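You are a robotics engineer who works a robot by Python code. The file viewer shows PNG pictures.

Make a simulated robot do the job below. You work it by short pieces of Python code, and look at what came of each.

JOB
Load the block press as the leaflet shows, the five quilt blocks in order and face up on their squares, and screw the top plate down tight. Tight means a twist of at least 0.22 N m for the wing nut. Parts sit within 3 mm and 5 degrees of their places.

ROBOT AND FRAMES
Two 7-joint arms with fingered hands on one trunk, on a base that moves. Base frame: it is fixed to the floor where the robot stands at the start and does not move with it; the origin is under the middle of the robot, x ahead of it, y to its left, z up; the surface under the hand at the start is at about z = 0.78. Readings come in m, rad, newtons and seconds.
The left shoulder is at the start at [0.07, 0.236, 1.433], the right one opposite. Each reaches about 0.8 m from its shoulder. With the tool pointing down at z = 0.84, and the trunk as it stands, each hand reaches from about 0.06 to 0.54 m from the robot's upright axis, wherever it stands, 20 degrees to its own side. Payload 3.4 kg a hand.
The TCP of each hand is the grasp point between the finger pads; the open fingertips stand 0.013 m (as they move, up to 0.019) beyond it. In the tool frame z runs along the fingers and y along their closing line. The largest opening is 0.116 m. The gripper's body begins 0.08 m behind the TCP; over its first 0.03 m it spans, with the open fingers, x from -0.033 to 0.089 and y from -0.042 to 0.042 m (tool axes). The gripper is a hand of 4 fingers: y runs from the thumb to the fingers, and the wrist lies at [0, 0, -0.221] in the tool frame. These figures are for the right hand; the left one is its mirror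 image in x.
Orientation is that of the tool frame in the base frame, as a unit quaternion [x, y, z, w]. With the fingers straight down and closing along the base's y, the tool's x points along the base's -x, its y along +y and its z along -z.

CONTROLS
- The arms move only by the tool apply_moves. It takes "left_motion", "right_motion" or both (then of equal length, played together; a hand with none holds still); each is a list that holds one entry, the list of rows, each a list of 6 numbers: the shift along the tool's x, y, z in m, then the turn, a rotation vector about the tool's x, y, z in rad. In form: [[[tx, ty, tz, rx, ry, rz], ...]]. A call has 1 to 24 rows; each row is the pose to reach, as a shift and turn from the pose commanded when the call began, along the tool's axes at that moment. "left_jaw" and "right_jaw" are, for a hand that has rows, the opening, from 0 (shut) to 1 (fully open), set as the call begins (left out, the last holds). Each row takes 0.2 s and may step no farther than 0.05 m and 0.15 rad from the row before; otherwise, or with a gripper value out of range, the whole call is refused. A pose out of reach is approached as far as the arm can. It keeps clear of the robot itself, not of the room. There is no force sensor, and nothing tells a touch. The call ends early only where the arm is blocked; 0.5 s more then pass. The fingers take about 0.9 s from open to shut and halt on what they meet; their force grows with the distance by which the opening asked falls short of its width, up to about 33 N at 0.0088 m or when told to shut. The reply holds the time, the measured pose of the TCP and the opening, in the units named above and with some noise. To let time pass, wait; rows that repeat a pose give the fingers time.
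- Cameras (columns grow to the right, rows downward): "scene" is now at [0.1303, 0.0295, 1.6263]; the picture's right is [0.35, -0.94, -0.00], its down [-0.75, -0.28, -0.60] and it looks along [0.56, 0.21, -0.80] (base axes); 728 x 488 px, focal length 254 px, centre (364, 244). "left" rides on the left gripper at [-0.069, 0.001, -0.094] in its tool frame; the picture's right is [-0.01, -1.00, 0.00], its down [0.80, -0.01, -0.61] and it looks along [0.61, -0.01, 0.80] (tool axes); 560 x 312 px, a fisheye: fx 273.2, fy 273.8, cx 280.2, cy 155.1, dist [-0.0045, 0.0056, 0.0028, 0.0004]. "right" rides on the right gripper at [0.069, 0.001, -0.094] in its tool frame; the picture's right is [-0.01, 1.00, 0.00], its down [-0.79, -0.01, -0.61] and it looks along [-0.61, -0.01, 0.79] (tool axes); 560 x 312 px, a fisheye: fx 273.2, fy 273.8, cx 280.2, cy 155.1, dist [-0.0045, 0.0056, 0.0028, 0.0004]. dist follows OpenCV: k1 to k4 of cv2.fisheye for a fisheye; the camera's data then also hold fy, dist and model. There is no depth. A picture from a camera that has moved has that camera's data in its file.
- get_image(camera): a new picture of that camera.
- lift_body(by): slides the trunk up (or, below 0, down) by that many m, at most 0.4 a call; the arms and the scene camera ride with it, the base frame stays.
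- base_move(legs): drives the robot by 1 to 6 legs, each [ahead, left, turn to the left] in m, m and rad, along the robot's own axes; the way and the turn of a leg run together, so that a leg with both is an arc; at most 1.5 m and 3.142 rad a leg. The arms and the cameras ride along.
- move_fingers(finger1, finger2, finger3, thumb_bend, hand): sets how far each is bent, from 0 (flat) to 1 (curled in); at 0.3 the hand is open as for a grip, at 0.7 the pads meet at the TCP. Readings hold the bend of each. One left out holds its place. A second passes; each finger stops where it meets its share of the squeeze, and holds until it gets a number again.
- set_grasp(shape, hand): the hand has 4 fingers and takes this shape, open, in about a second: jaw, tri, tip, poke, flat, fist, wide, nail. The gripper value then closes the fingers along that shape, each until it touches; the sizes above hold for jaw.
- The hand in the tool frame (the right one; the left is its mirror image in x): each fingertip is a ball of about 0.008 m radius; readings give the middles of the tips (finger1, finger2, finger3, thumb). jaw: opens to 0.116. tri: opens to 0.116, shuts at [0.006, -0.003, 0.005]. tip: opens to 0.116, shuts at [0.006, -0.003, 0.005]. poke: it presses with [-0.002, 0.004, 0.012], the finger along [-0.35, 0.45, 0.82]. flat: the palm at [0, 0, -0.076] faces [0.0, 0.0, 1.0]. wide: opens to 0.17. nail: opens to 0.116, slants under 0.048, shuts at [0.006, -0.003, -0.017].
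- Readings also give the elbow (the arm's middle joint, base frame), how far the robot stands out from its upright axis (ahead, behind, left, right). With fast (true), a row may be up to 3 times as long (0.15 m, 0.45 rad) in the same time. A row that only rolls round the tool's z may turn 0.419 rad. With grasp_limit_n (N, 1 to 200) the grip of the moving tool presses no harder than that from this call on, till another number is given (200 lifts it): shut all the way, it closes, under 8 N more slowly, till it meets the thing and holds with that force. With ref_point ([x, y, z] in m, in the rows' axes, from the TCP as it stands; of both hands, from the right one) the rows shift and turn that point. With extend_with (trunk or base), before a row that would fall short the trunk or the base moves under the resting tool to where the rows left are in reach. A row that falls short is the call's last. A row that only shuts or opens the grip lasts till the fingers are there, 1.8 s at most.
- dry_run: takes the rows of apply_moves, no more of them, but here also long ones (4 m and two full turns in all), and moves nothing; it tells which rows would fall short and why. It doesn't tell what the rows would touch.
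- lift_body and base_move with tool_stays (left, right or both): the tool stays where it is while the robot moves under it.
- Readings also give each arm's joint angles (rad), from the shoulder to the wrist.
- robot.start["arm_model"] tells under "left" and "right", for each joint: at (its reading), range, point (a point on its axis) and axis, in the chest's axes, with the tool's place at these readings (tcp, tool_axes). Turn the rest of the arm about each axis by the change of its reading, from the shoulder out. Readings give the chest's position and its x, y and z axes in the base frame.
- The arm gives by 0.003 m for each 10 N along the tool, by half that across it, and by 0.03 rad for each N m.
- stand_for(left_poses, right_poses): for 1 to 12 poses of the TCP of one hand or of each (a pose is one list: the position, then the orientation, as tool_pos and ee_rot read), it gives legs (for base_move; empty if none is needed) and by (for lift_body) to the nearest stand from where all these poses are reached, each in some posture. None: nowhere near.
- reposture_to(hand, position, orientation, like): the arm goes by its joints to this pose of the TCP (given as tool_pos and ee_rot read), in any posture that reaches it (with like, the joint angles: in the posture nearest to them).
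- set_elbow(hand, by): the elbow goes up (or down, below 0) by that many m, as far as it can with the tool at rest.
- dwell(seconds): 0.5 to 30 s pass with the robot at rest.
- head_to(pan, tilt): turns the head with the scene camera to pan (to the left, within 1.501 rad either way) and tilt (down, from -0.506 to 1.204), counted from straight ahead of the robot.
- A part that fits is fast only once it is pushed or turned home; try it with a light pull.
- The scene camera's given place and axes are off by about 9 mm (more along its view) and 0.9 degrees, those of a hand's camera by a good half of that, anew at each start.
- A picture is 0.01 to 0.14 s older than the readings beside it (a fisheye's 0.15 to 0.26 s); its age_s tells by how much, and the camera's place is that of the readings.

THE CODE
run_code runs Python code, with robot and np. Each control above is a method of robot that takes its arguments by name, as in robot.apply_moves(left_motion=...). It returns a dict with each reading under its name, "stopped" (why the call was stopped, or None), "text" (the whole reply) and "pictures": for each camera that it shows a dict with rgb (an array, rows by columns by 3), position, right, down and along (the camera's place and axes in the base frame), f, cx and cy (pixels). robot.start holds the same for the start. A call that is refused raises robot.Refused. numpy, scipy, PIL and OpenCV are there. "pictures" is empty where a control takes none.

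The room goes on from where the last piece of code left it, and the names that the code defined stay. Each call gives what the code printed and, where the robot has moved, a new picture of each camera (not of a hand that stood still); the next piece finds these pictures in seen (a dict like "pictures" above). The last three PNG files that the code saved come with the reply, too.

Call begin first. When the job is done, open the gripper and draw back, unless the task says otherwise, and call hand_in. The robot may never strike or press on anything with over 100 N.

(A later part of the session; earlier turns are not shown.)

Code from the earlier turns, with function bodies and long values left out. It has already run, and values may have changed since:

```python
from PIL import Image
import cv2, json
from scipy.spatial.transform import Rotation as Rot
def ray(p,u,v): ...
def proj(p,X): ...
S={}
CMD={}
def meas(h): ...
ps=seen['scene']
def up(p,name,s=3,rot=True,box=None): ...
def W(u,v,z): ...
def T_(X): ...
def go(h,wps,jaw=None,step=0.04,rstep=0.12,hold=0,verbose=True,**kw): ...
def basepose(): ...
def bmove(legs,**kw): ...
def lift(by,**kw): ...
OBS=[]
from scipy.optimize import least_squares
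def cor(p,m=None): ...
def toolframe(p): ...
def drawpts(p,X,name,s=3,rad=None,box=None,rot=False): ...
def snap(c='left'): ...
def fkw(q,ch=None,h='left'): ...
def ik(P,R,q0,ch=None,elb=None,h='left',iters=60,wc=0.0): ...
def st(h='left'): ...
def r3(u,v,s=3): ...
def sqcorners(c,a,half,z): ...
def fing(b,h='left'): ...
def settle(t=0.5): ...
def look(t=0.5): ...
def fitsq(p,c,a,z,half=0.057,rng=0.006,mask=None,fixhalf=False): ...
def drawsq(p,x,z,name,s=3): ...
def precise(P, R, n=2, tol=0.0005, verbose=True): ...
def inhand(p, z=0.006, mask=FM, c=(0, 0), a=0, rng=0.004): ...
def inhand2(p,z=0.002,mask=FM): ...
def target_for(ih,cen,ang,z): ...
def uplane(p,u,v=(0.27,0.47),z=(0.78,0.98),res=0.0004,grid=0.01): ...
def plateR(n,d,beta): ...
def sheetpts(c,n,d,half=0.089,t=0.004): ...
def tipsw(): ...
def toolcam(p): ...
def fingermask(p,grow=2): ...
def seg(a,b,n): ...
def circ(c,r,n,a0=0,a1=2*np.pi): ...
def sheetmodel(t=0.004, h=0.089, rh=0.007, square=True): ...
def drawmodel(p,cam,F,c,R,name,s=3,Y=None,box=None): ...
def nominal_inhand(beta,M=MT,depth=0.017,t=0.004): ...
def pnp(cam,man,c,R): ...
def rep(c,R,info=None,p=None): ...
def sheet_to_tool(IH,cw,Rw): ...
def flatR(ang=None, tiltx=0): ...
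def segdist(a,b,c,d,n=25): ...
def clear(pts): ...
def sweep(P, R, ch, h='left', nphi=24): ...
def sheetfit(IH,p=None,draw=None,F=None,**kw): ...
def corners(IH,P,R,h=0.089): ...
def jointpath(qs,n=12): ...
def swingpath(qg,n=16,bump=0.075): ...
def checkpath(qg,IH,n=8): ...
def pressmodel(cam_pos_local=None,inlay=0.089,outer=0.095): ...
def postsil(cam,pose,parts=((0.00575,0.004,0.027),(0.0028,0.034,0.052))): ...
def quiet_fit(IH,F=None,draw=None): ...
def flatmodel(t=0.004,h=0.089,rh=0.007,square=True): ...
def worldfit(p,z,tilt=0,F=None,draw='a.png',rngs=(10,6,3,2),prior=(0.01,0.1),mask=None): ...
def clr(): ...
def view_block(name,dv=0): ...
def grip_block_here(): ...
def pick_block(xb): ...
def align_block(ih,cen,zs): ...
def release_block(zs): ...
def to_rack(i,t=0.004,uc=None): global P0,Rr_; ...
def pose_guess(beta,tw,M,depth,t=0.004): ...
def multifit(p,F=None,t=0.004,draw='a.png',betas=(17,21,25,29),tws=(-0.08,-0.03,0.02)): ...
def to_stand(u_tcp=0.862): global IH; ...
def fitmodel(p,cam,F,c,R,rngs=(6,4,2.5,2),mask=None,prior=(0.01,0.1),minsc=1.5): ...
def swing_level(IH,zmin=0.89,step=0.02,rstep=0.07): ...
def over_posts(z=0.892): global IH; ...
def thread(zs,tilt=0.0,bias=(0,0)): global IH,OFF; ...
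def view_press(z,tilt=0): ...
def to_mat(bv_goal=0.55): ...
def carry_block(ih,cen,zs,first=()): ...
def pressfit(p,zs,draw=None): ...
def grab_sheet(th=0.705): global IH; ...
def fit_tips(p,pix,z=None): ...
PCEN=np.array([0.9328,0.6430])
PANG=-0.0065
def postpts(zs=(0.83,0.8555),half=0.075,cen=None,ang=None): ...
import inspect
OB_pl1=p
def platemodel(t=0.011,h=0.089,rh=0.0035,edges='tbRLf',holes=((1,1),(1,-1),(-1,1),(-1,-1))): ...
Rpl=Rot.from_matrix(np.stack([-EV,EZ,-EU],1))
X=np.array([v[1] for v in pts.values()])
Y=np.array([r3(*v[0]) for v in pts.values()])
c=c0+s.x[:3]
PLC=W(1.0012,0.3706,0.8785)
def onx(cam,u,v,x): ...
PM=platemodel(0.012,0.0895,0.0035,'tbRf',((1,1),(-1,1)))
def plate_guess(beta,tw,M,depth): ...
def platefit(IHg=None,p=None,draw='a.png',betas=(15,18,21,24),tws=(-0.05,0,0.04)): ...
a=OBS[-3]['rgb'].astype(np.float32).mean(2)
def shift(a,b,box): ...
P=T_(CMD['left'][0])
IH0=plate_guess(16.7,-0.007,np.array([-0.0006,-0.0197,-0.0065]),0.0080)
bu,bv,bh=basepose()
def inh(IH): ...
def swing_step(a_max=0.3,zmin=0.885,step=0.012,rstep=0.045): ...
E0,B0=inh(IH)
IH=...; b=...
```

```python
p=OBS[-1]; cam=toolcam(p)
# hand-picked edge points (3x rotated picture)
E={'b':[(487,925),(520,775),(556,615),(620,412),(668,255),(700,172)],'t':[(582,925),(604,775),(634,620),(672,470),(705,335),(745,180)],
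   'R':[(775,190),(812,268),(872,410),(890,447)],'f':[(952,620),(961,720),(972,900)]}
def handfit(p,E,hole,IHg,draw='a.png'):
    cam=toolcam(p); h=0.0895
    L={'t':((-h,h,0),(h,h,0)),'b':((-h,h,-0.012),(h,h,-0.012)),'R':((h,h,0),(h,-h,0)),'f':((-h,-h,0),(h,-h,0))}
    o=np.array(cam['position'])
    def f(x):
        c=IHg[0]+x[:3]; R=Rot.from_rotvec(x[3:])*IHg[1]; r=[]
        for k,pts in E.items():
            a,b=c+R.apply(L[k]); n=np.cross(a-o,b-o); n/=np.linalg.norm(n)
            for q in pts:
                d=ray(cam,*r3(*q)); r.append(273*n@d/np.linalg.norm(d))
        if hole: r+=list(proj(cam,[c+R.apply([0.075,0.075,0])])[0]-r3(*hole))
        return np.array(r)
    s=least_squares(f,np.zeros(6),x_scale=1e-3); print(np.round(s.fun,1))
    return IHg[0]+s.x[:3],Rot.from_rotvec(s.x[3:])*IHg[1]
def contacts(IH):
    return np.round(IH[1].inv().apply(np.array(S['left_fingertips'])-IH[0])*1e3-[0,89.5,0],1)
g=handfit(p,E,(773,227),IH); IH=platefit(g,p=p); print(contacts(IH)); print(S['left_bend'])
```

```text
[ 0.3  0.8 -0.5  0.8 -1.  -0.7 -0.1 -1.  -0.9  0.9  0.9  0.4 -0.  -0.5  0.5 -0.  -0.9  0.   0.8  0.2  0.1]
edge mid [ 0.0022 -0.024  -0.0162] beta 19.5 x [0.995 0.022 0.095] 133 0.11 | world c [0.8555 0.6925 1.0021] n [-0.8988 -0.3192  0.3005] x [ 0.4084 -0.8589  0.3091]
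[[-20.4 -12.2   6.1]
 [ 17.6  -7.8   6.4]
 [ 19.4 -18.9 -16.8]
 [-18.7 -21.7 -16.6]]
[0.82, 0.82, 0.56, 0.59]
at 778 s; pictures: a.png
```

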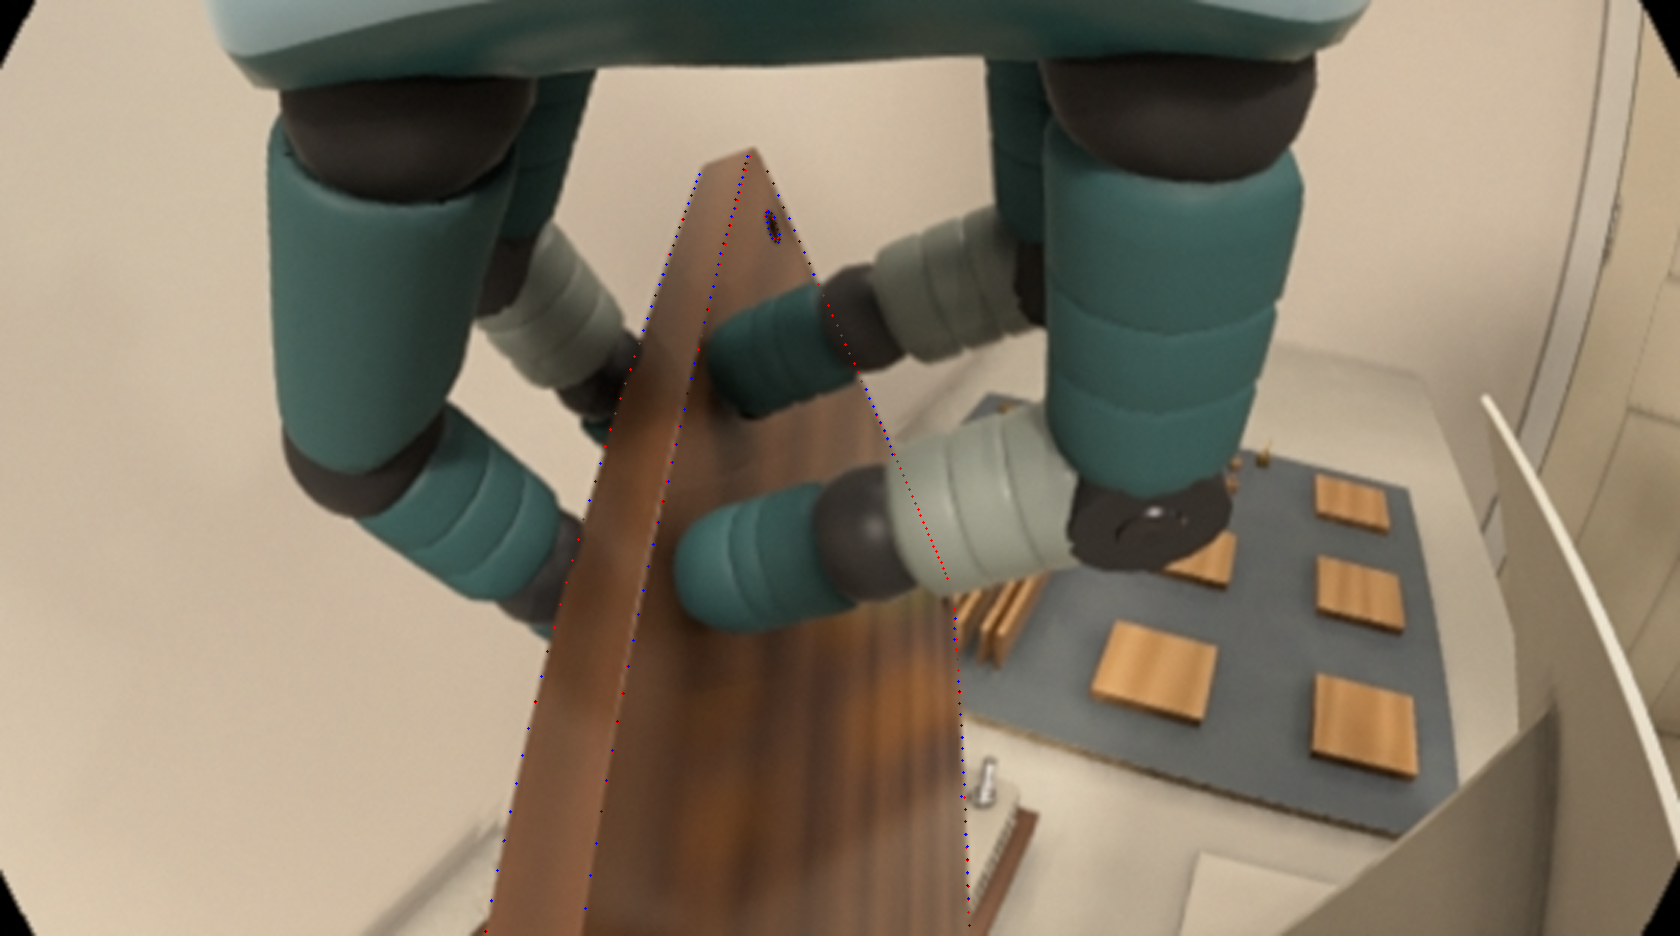

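```python
def plate_axes(q):
    P,R,_,_=fkw(q); M=(R*IH[1]).as_matrix(); return T_(M[:,0]),T_(M[:,2]),P,R
zc=S['chest position'][2]
Pg,Rg=sheet_to_tool(IH,W(0.88,0.665,zc-0.335),flatR())
qg,e,pts=ik(Pg,Rg,[0.4,1.8,-1.75,1.5,1.25,0.95,0.3]); q=np.array(S['left_joint angles']); print(q,qg)
for a in np.linspace(0,1,7):
    qq=q+a*(qg-q); row=[]
    for q7 in np.arange(-1.0,1.3,0.25):
        qq[6]=q7; x,n,P,R=plate_axes(qq); row.append(round(x[2],2))
    print(round(a,2),np.round(qq[:6],2),row,T_(P))
print(S['arm_model']['left'] if 'left' in S['arm_model'] else '')
```

```text
[ 0.543  1.998 -1.354  1.874  1.428 -0.389 -0.956] [ 0.4348  1.8296 -1.8315  1.5921  1.4845  1.0531  0.2301]
Traceback (most recent call last):
  File "code132", line 9, in <module>
    qq[6]=q7; x,n,P,R=plate_axes(qq); row.append(round(x[2],2))
                      ~~~~~~~~~~^^^^
  File "code132", line 2, in plate_axes
    P,R,_,_=fkw(q); M=(R*IH[1]).as_matrix(); return T_(M[:,0]),T_(M[:,2]),P,R
                       ~^~~~~~
TypeError: unsupported operand type(s) for *: 'float' and 'scipy.spatial.transform._rotation.Rotation'
at 778 s; pictures: none, as the robot has not moved
```

```python
def plate_axes(q):
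    P,R,_,_=fkw(q); R=R if isinstance(R,Rot) else Rot.from_matrix(R); M=(R*IH[1]).as_matrix(); return T_(M[:,0]),T_(M[:,2]),P,R
for a in np.linspace(0,1,7):
    qq=q+a*(qg-q); row=[]
    for q7 in np.arange(-1.0,1.3,0.25):
        qq[6]=q7; x,n,P,R=plate_axes(qq); row.append(round(float(x[2]),2))
    print(round(a,2),np.round(qq[:6],2),row,T_(P))
```

```text
0.0 [ 0.54  2.   -1.35  1.87  1.43 -0.39] [0.31, 0.31, 0.28, 0.23, 0.16, 0.07, -0.02, -0.12, -0.22, -0.31] [0.8569 0.7172 1.0658]
0.17 [ 0.52  1.97 -1.43  1.83  1.44 -0.15] [0.42, 0.39, 0.34, 0.25, 0.15, 0.03, -0.1, -0.22, -0.34, -0.44] [0.8606 0.7073 1.0538]
0.33 [ 0.51  1.94 -1.51  1.78  1.45  0.09] [0.53, 0.48, 0.4, 0.28, 0.15, -0.0, -0.16, -0.3, -0.44, -0.55] [0.8653 0.7021 1.0482]
0.5 [ 0.49  1.91 -1.59  1.73  1.46  0.33] [0.63, 0.56, 0.46, 0.32, 0.16, -0.02, -0.2, -0.37, -0.52, -0.65] [0.8705 0.7018 1.0487]
0.67 [ 0.47  1.89 -1.67  1.69  1.47  0.57] [0.72, 0.64, 0.51, 0.36, 0.17, -0.03, -0.23, -0.42, -0.59, -0.72] [0.8753 0.7067 1.055 ]
0.83 [ 0.45  1.86 -1.75  1.64  1.48  0.81] [0.8, 0.71, 0.57, 0.39, 0.19, -0.03, -0.25, -0.45, -0.63, -0.78] [0.8788 0.7165 1.0667]
1.0 [ 0.43  1.83 -1.83  1.59  1.48  1.05] [0.86, 0.76, 0.62, 0.43, 0.21, -0.02, -0.25, -0.47, -0.66, -0.81] [0.8803 0.7311 1.0832]
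at 778 s; pictures: none, as the robot has not moved
```

```python
def jmove(q1,n=4,zmin=0.885,step=0.012,rstep=0.05):
    q=np.array(S['left_joint angles']); P0_,R0_,_,_=fkw(q); off=CMD['left'][0]-P0_; offR=CMD['left'][1]*Rot.from_matrix(R0_).inv(); wp=[]
    for P,R,pts in jointpath([q,q1],n):
        P=P+off; R=offR*R; cs=corners(IH,P,R)
        P=P+W(min(0,1.02-cs[:,0].max())+max(0,0.775-cs[:,0].min()),0,max(0,zmin-(cs[:,2].min()-0.008))); wp.append((P,R))
    cs=corners(IH,*wp[-1]); assert cs[:,0].min()>0.76 and cs[:,1].min()>0.5, cs
    r=go('left',wp,step=step,rstep=rstep,verbose=False); print(np.round(S['left_joint angles'],2),T_(S['left_tool_pos']),np.round(cs[:,2].min(),3),'leaflet',clr())
    assert not r.get('fail') and S['left_joint angles'][4]<2.4
def platefit2(IHg,draw='a.png',p=None):
    p=p or look(); cam=toolcam(p); mk=fingermask(p); best=None
    c0,R0=IHg; piv=c0+R0.apply([0,0.077,-0.006])
    for rz in (0,-0.04,0.04):
      for rx in (0,-0.06,0.06):
        Q=R0*Rot.from_rotvec([rx,0,rz])*R0.inv()
        c,R,info=fitmodel(p,cam,PM,piv+Q.apply(c0-piv),Q*R0,mask=mk,rngs=(6,4,2.5),prior=(0.002,0.03))
        sc=info['n']*(1-2*info['med'])
        if best is None or sc>best[0]: best=(sc,c,R)
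    ih=platefit(best[1:],p=p,draw=draw); print('contacts',contacts(ih).tolist(),S['left_bend']); return ih
q=np.array(S['left_joint angles']); q[6]=-0.25; jmove(q); IH=platefit2(IH,'b.png')
if contacts(IH)[:2,1].max()<-5:
    q=np.array(S['left_joint angles']); q[6]=0.45; jmove(q); IH=platefit2(IH)
```

```text
[ 0.59  2.   -1.38  1.88  1.41 -0.4  -0.25] [0.8561 0.7164 1.0663] 0.914 leaflet 0.256
edge mid [ 0.0037 -0.0239 -0.0156] beta 18.9 x [0.994 0.012 0.108] 134 0.1 | world c [0.8594 0.6844 1.006 ] n [-0.4293 -0.7216  0.5432] x [ 0.9019 -0.3746  0.2151]
contacts [[-22.8, -9.7, 7.0], [14.8, -5.6, 6.5], [16.2, -18.2, -16.7], [-19.8, -20.6, -16.4]] [0.82, 0.83, 0.56, 0.57]
[ 0.67  1.98 -1.44  1.84  1.47 -0.43  0.36] [0.8644 0.7158 1.0648] 0.94 leaflet 0.259
edge mid [ 0.004  -0.0239 -0.0153] beta 18.5 x [0.995 0.005 0.102] 144 0.15 | world c [0.8757 0.6811 1.0071] n [ 0.2097 -0.7155  0.6664] x [ 0.964   0.2653 -0.0184]
contacts [[-23.2, -9.9, 6.4], [14.5, -5.4, 6.7], [15.8, -18.2, -16.4], [-20.2, -20.3, -16.3]] [0.82, 0.83, 0.56, 0.57]
at 786 s; pictures: scene, left, b.png, a.png
```

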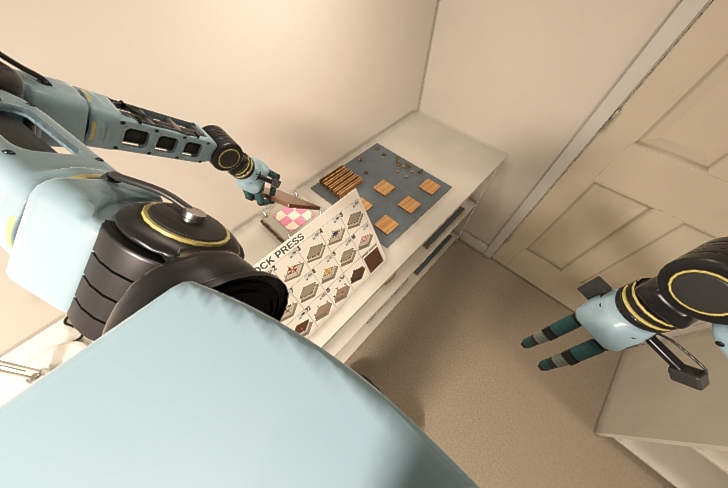

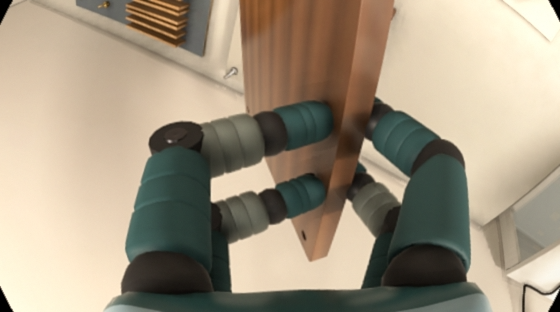

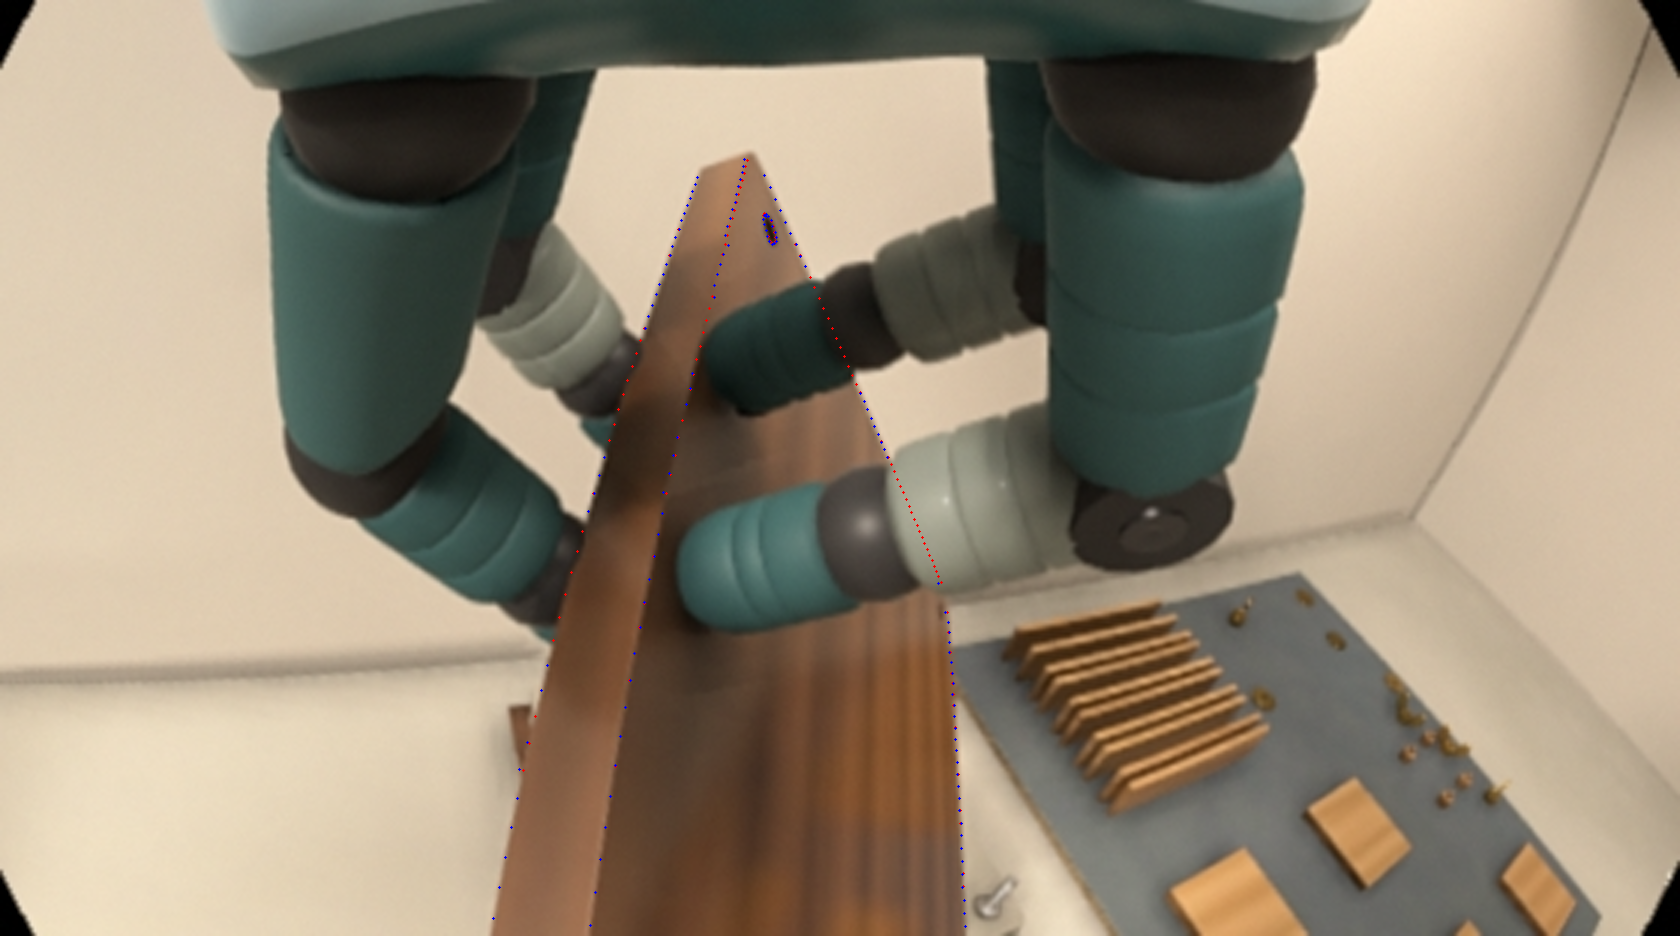

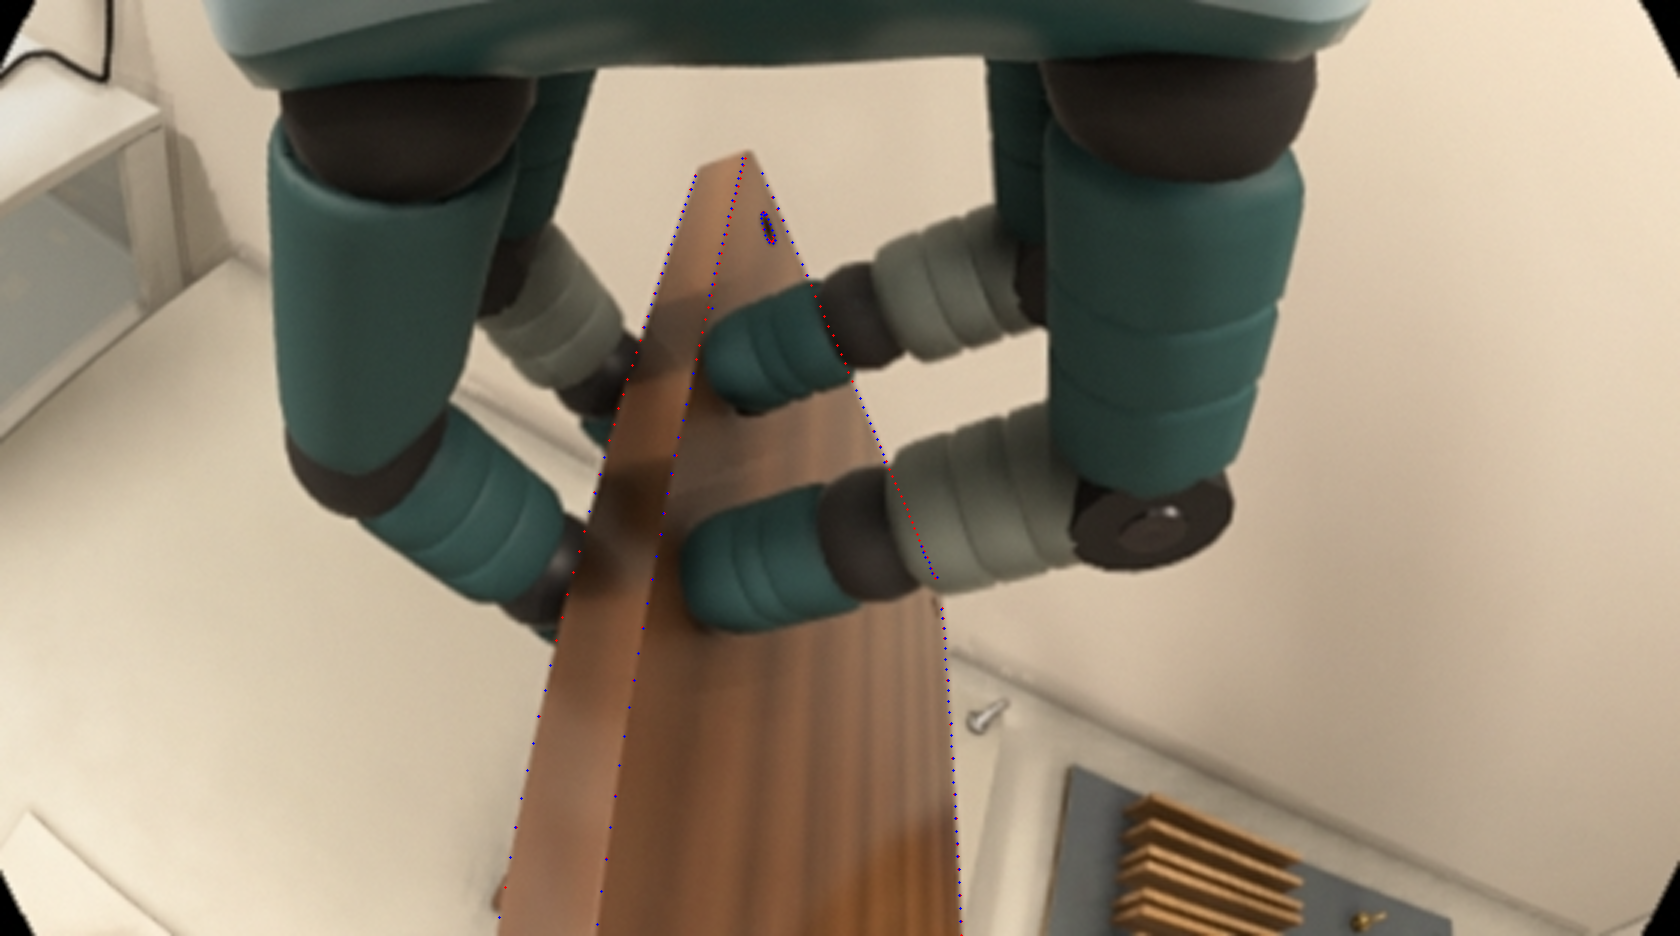

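```python
def lower_to(zlow=0.895):
    cs=corners(IH,*meas('left')); dz=zlow-(cs[:,2].min()-0.008)
    dz=max(dz,1.25-S['chest position'][2])
    if dz<-0.01: lift(dz)
def goalq():
    zc=S['chest position'][2]
    Pg,Rg=sheet_to_tool(IH,W(0.88,0.665,zc-0.335),flatR())
    return ik(Pg,Rg,[0.4,1.8,-1.75,1.5,1.25,0.95,0.3])[0],Pg,Rg
for frac in (0.5,0.6):
    lower_to()
    qg,Pg,Rg=goalq(); q=np.array(S['left_joint angles'])
    jmove(q+frac*(qg-q),n=6,rstep=0.04); IH=platefit2(IH)
    if contacts(IH)[:2,1].max()>-4 or inh(IH)[1]<13: print('STOP'); break
```

```text
chest [0.2568 1.0317 1.372 ]
[ 0.6   1.9  -1.67  1.72  1.48  0.31  0.28] [0.8761 0.6986 1.0124] 0.931 leaflet 0.184
edge mid [ 0.0024 -0.0237 -0.016 ] beta 17.3 x [ 0.996 -0.011  0.093] 132 0.11 | world c [0.8824 0.6435 0.9731] n [ 0.1418 -0.4113  0.9004] x [ 0.9847  0.1521 -0.0856]
contacts [[-21.8, -9.8, 5.9], [15.9, -5.8, 6.6], [17.3, -19.1, -16.2], [-18.7, -20.7, -16.5]] [0.82, 0.83, 0.56, 0.57]
chest [0.2576 1.0318 1.3462]
[ 0.55  1.85 -1.82  1.63  1.48  0.78  0.22] [0.883  0.7107 1.0024] 0.96 leaflet 0.161
edge mid [ 0.0034 -0.0242 -0.015 ] beta 16.9 x [ 0.996 -0.019  0.085] 135 0.17 | world c [0.8883 0.6468 0.9773] n [ 0.0603 -0.1791  0.982 ] x [ 0.9966  0.0668 -0.049 ]
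contacts [[-23.1, -8.8, 6.6], [15.1, -3.8, 8.3], [16.1, -18.6, -15.3], [-20.0, -19.8, -15.7]] [0.82, 0.83, 0.55, 0.57]
STOP
at 795 s; pictures: scene, right, left, a.png
```

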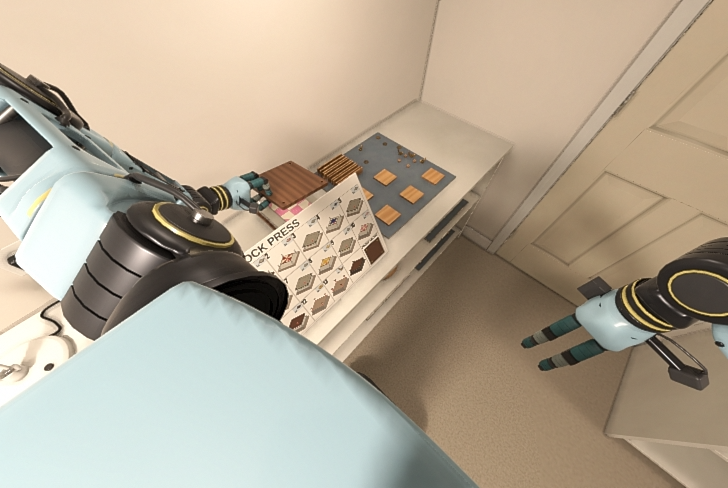

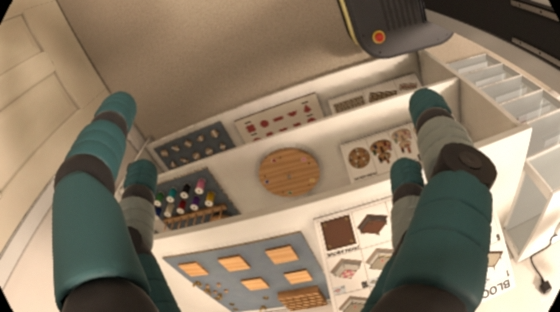

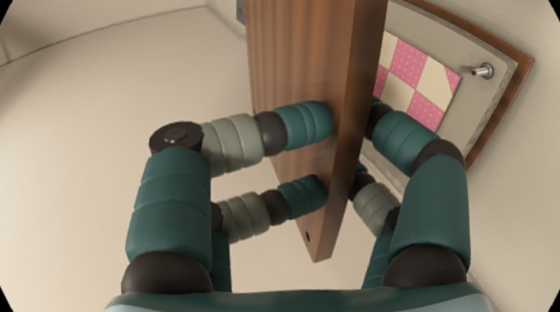

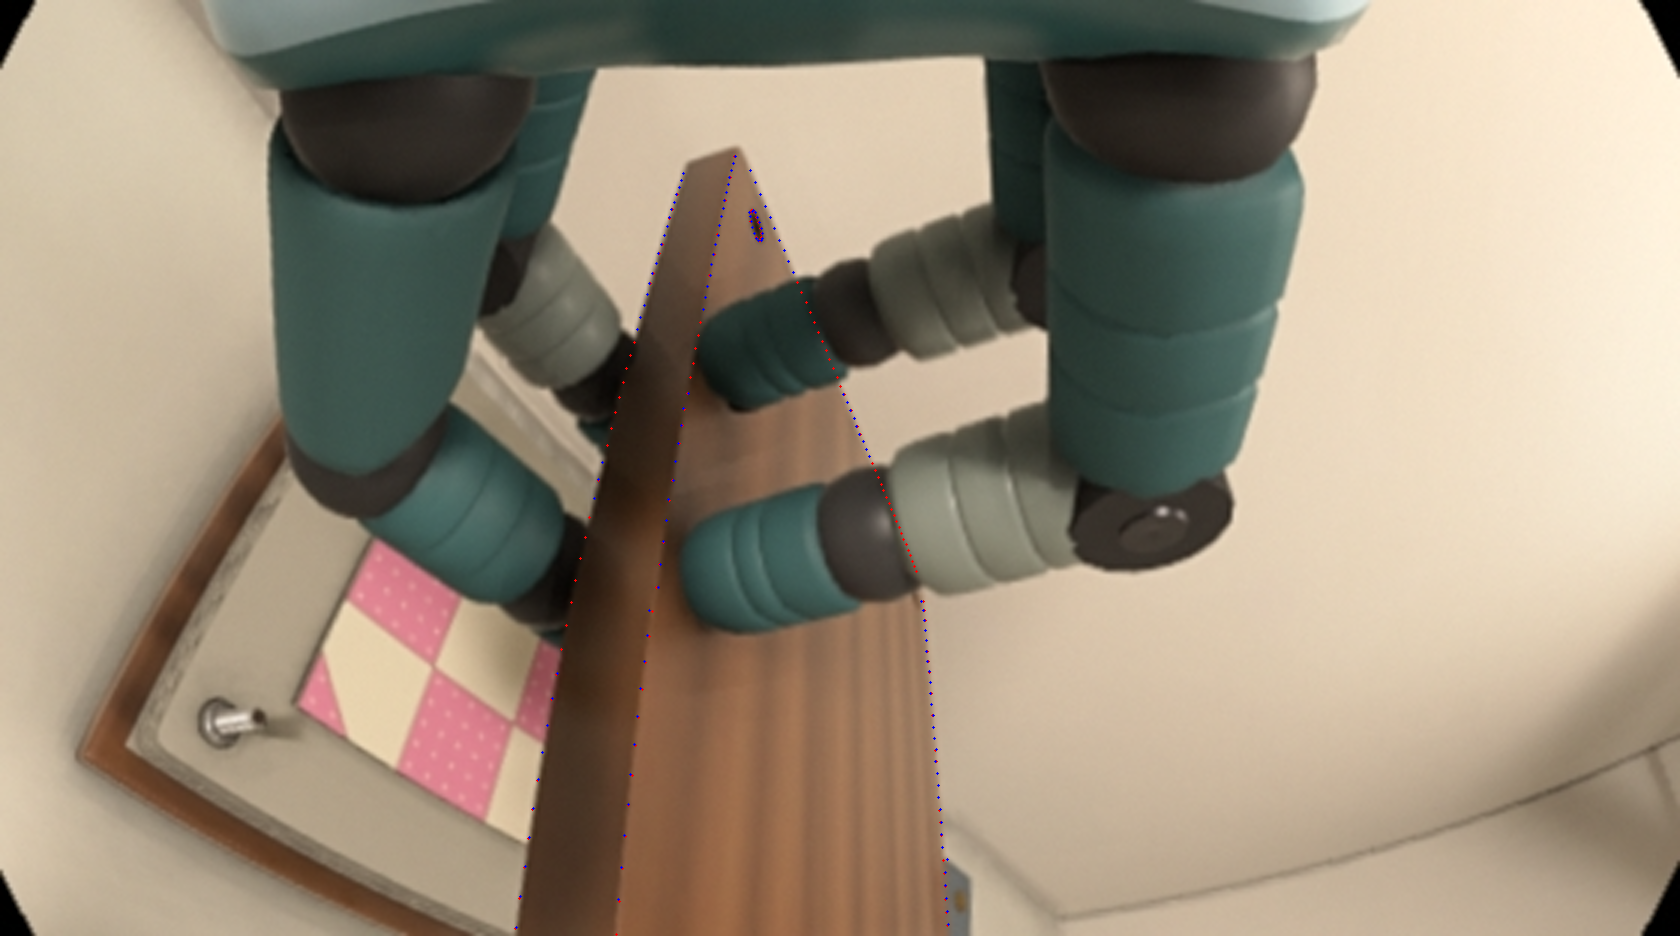

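```python
zc=S['chest position'][2]
Pg,Rg=sheet_to_tool(IH,W(*PCEN,zc-0.355),flatR(PANG,0.03))
go('left',[(Pg,Rg)],step=0.008,rstep=0.03,hold=1); st()
lift(0.945-(zc-0.355)); print('leaflet',clr())
p=look(); IH=platefit2(IH,p=p,draw='b.png')
drawpts(p,postpts(),'a.png',rot=True)
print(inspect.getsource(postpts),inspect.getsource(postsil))
```

```text
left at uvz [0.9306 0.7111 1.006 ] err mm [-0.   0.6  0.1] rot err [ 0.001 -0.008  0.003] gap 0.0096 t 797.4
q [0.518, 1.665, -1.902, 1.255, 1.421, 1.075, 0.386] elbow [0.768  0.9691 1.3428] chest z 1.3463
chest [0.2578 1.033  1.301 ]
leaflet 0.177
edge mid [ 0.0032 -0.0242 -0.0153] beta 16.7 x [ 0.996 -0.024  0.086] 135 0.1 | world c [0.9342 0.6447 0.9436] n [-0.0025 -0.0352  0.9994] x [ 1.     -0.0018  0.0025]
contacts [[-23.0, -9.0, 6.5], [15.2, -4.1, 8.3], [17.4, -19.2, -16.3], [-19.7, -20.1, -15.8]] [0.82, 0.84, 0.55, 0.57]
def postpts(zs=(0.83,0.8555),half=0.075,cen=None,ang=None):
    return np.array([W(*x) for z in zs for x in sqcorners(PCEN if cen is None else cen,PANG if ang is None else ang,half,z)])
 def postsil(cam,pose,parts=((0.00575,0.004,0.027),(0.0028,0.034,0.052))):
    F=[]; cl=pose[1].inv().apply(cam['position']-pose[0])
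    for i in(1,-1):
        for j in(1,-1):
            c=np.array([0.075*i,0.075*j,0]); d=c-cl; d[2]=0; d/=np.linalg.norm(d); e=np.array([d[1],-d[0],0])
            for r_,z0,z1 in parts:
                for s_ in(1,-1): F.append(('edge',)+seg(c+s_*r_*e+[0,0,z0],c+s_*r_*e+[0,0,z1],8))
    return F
at 799 s; pictures: scene, right, left, b.png, a.png
```

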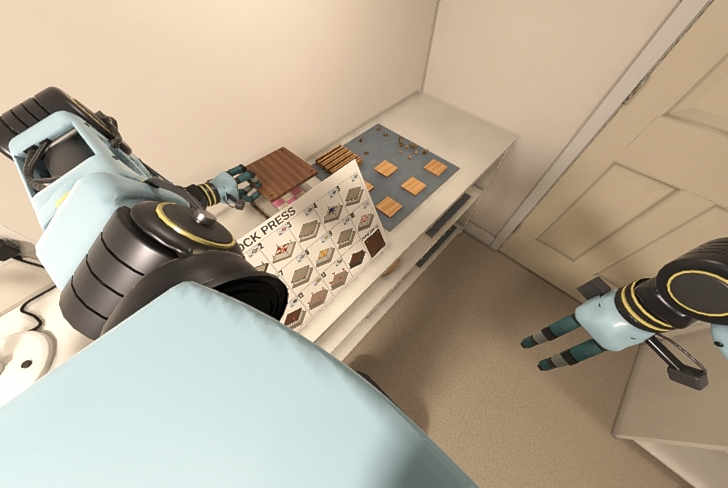

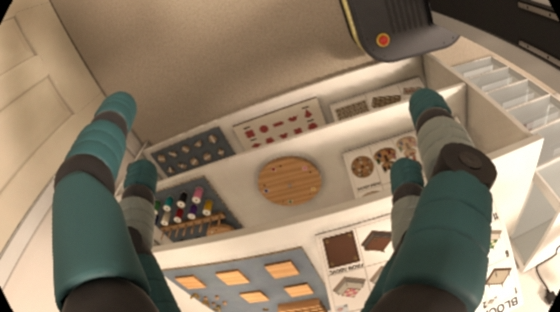

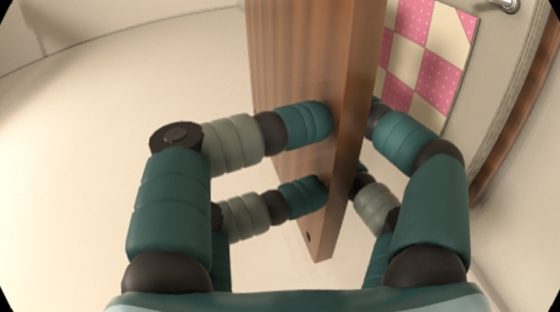

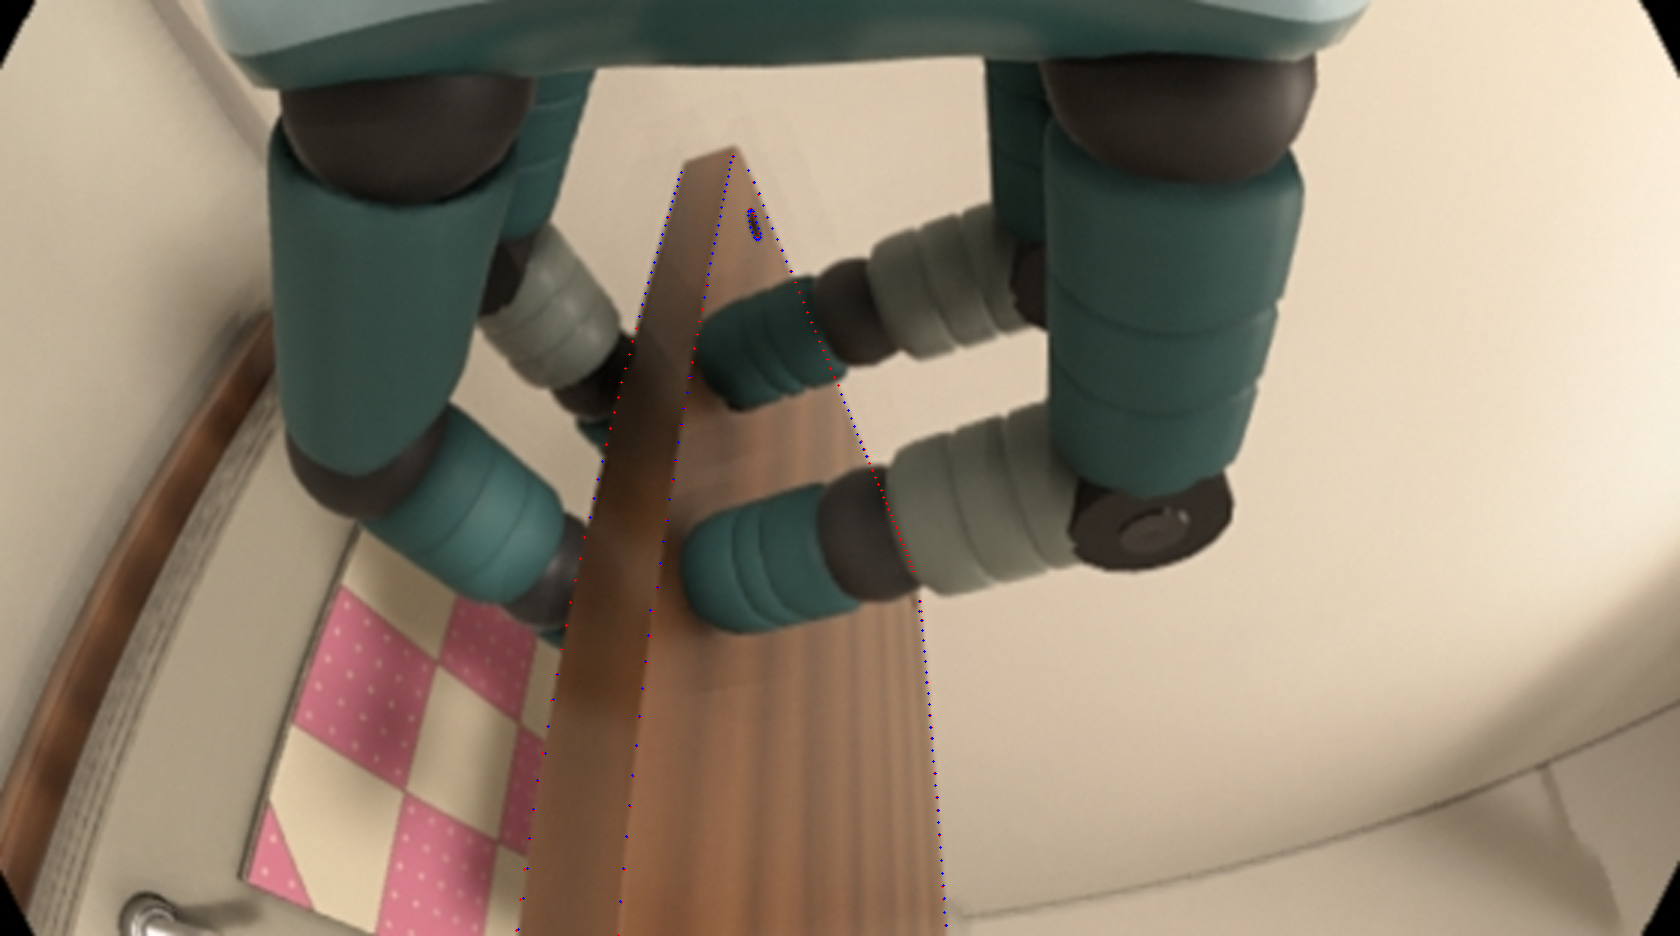

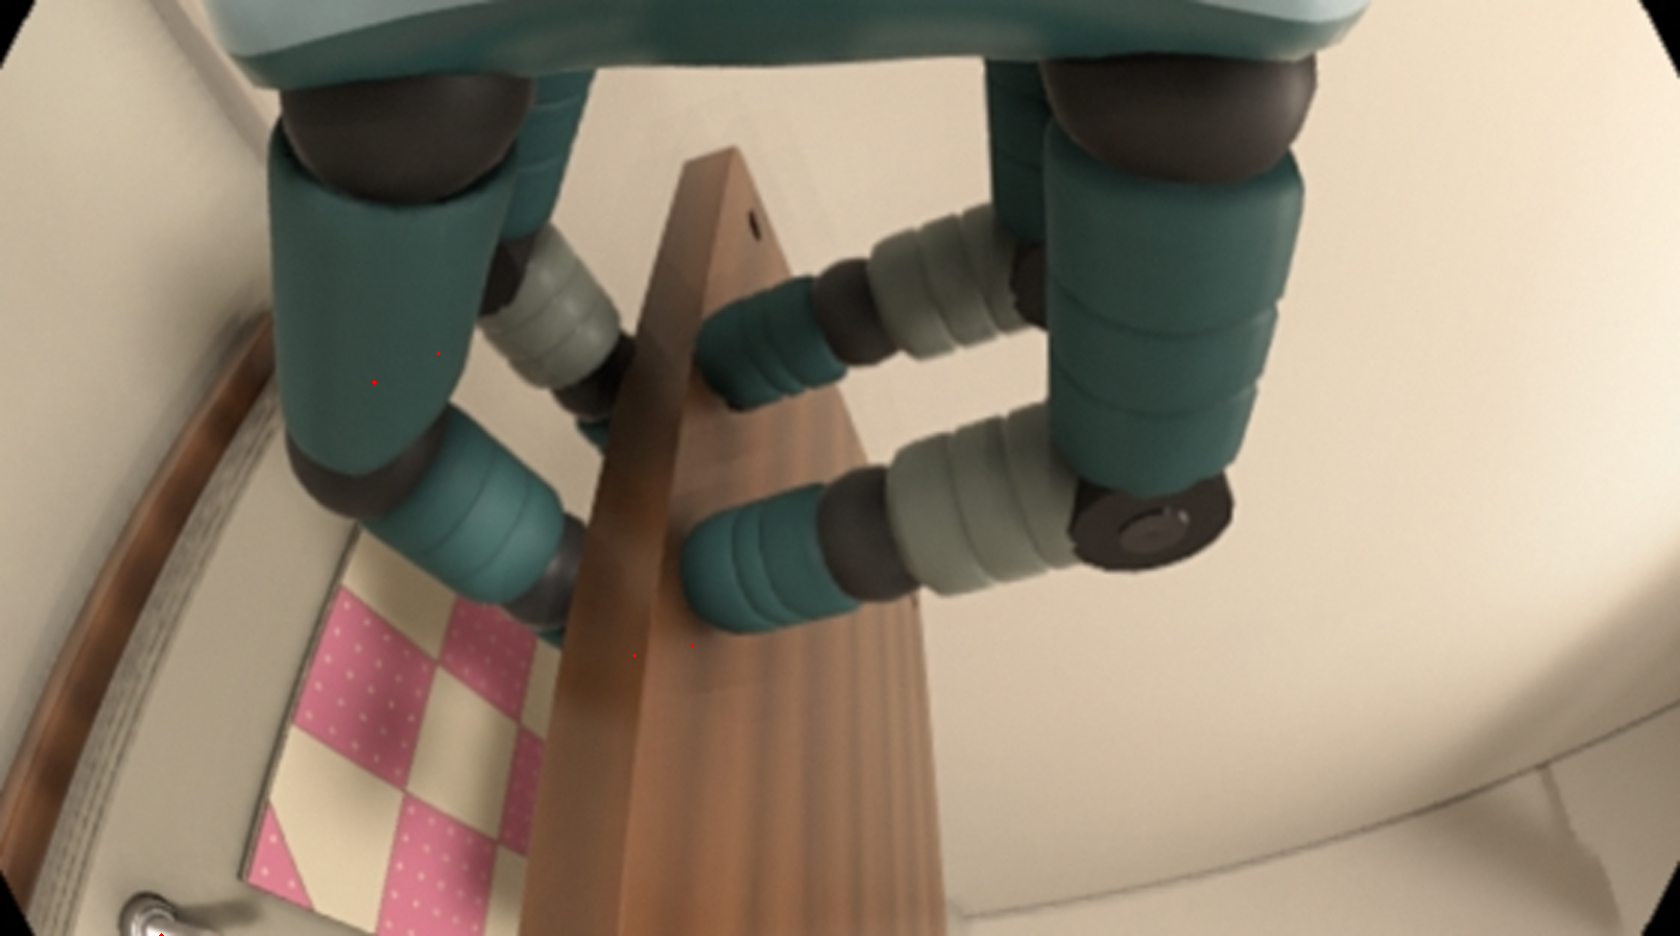

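```python
p=OB_pl1; cam=cor(p)
F=platemodel(0.012,0.0895,0.0035,'tbRL',())
c2,R2,info=fitmodel(p,cam,F,PLC,Rot.from_euler('z',-0.019)*Rpl,rngs=(2.5,2),mask=fingermask(p),prior=(0.002,0.02))
def planeview(p,cam,c,R,x0,x1,y0,y1,res=0.0001,z=0):
    xs=np.arange(x0,x1,res); ys=np.arange(y1,y0,-res); X,Y=np.meshgrid(xs,ys)
    px=proj(cam,c+R.apply(np.c_[X.ravel(),Y.ravel(),np.full(X.size,z)])).reshape(*X.shape,2).astype(np.float32)
    return cv2.remap(p['rgb'],px[...,0],px[...,1],cv2.INTER_CUBIC)
ims=[]
for sx in (-1,1):
    im=planeview(p,cam,c2,R2,sx*0.075-0.02,sx*0.075+0.02,0.055,0.095,0.00005).copy()
    cv2.circle(im,(400,400),70,(0,255,0),1); cv2.circle(im,(400,400),2,(0,255,0),-1)
    cv2.line(im,(400+sx*290,0),(400+sx*290,799),(0,255,0),1); cv2.line(im,(0,110),(799,110),(0,255,0),1)
    ims.append(im)
Image.fromarray(np.hstack(ims)).save('a.png')
```

```text
at 799 s; pictures: a.png
```

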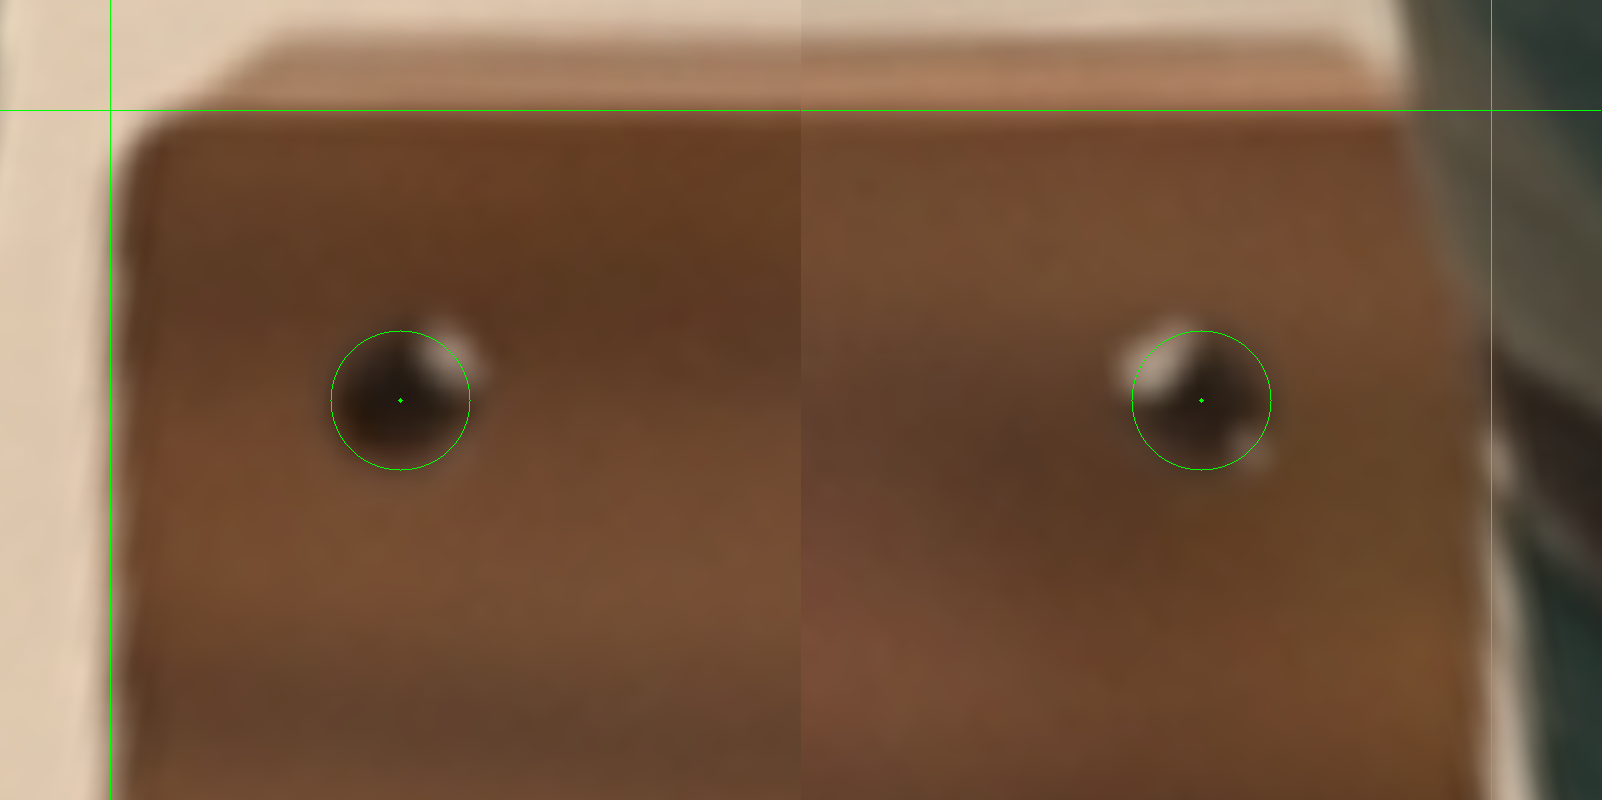

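```python
src=inspect.getsource(fitmodel).replace("def fitmodel(","def fitmodelO(").replace("Y=Y)","Y=Y,O=O)")
exec(src)
p=dict(OBS[-1]); 
ps=[OBS[-1]]+[snap() for i in range(3)]
p['rgb']=np.mean([q['rgb'].astype(np.float32) for q in ps],0).round().astype(np.uint8)
cam=toolcam(p)
c,R,info=fitmodelO(p,cam,PM,*IH,mask=fingermask(p),rngs=(2.5,2),prior=(0.01,0.1)); print(info['sd'],info['per'])
O=info['O']; X=np.array([o[0] for o in O]); N=np.array([o[1] for o in O]); Y=np.array([o[2] for o in O]); ids=np.array([o[3] for o in O])
cen=proj(cam,[c+R.apply([0.03,0.04,0])])[0]
sg=np.sign(((cen-Y)*N).sum(1))*np.isin(ids,(1,2,3))   # +1: inward along N
def solve(delta,t=0.012,xp=None):
    Xs=X.copy(); Xs[ids==1,2]=-t
    def f(x):
        cc=c+x[:3]; RR=Rot.from_rotvec(x[3:])*R
        r=(((proj(cam,cc+RR.apply(Xs))-Y)*N).sum(1)+delta*sg)/0.15
        return np.r_[r,[] if xp is None else [((cc+RR.apply([0,0.0895,-0.006]))[0]-xp)/0.0001]]
    s=least_squares(f,np.zeros(6),loss='soft_l1',x_scale=1e-3); ih=(c+s.x[:3],Rot.from_rotvec(s.x[3:])*R)
    P,Rt=toolframe(p); hw=T_(P+(ih[0]+ih[1].apply([[.075,.075,-.012],[.075,-.075,-.012],[-.075,-.075,-.012],[-.075,.075,-.012]]))@Rt.T)
    print('d',delta,'t',t,'xp',xp,'cost',round(s.cost,1),'edge',np.round(inh(ih)[0]*1e3,1),round(inh(ih)[1],1),np.round(ih[1].apply([1,0,0]),3),'cont',contacts(ih)[:,2].tolist(),'holes-posts',np.round((hw[:,:2]-np.array(sqcorners(PCEN,PANG,0.075,0))[:,:2])*1e3,1).tolist())
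    return ih
print(sqcorners(PCEN,PANG,0.075,0))
for d in (0,0.15,0.3,-0.15): solve(d)
for t in (0.0115,0.0125): solve(0,t)
solve(0,xp=0.0003); solve(0.15,xp=0.0003)
up(p,'a.png',8,True,box=(225,85,345,275))
```

```text
Traceback (most recent call last):
  File "code138", line 4, in <module>
    ps=[OBS[-1]]+[snap() for i in range(3)]
                  ~~~~^^
  File "code20", line 8, in snap
    p=src(p,(.5,.5,0),(.5,.5,0))
TypeError: 'str' object is not callable
at 799 s; pictures: none, as the robot has not moved
```

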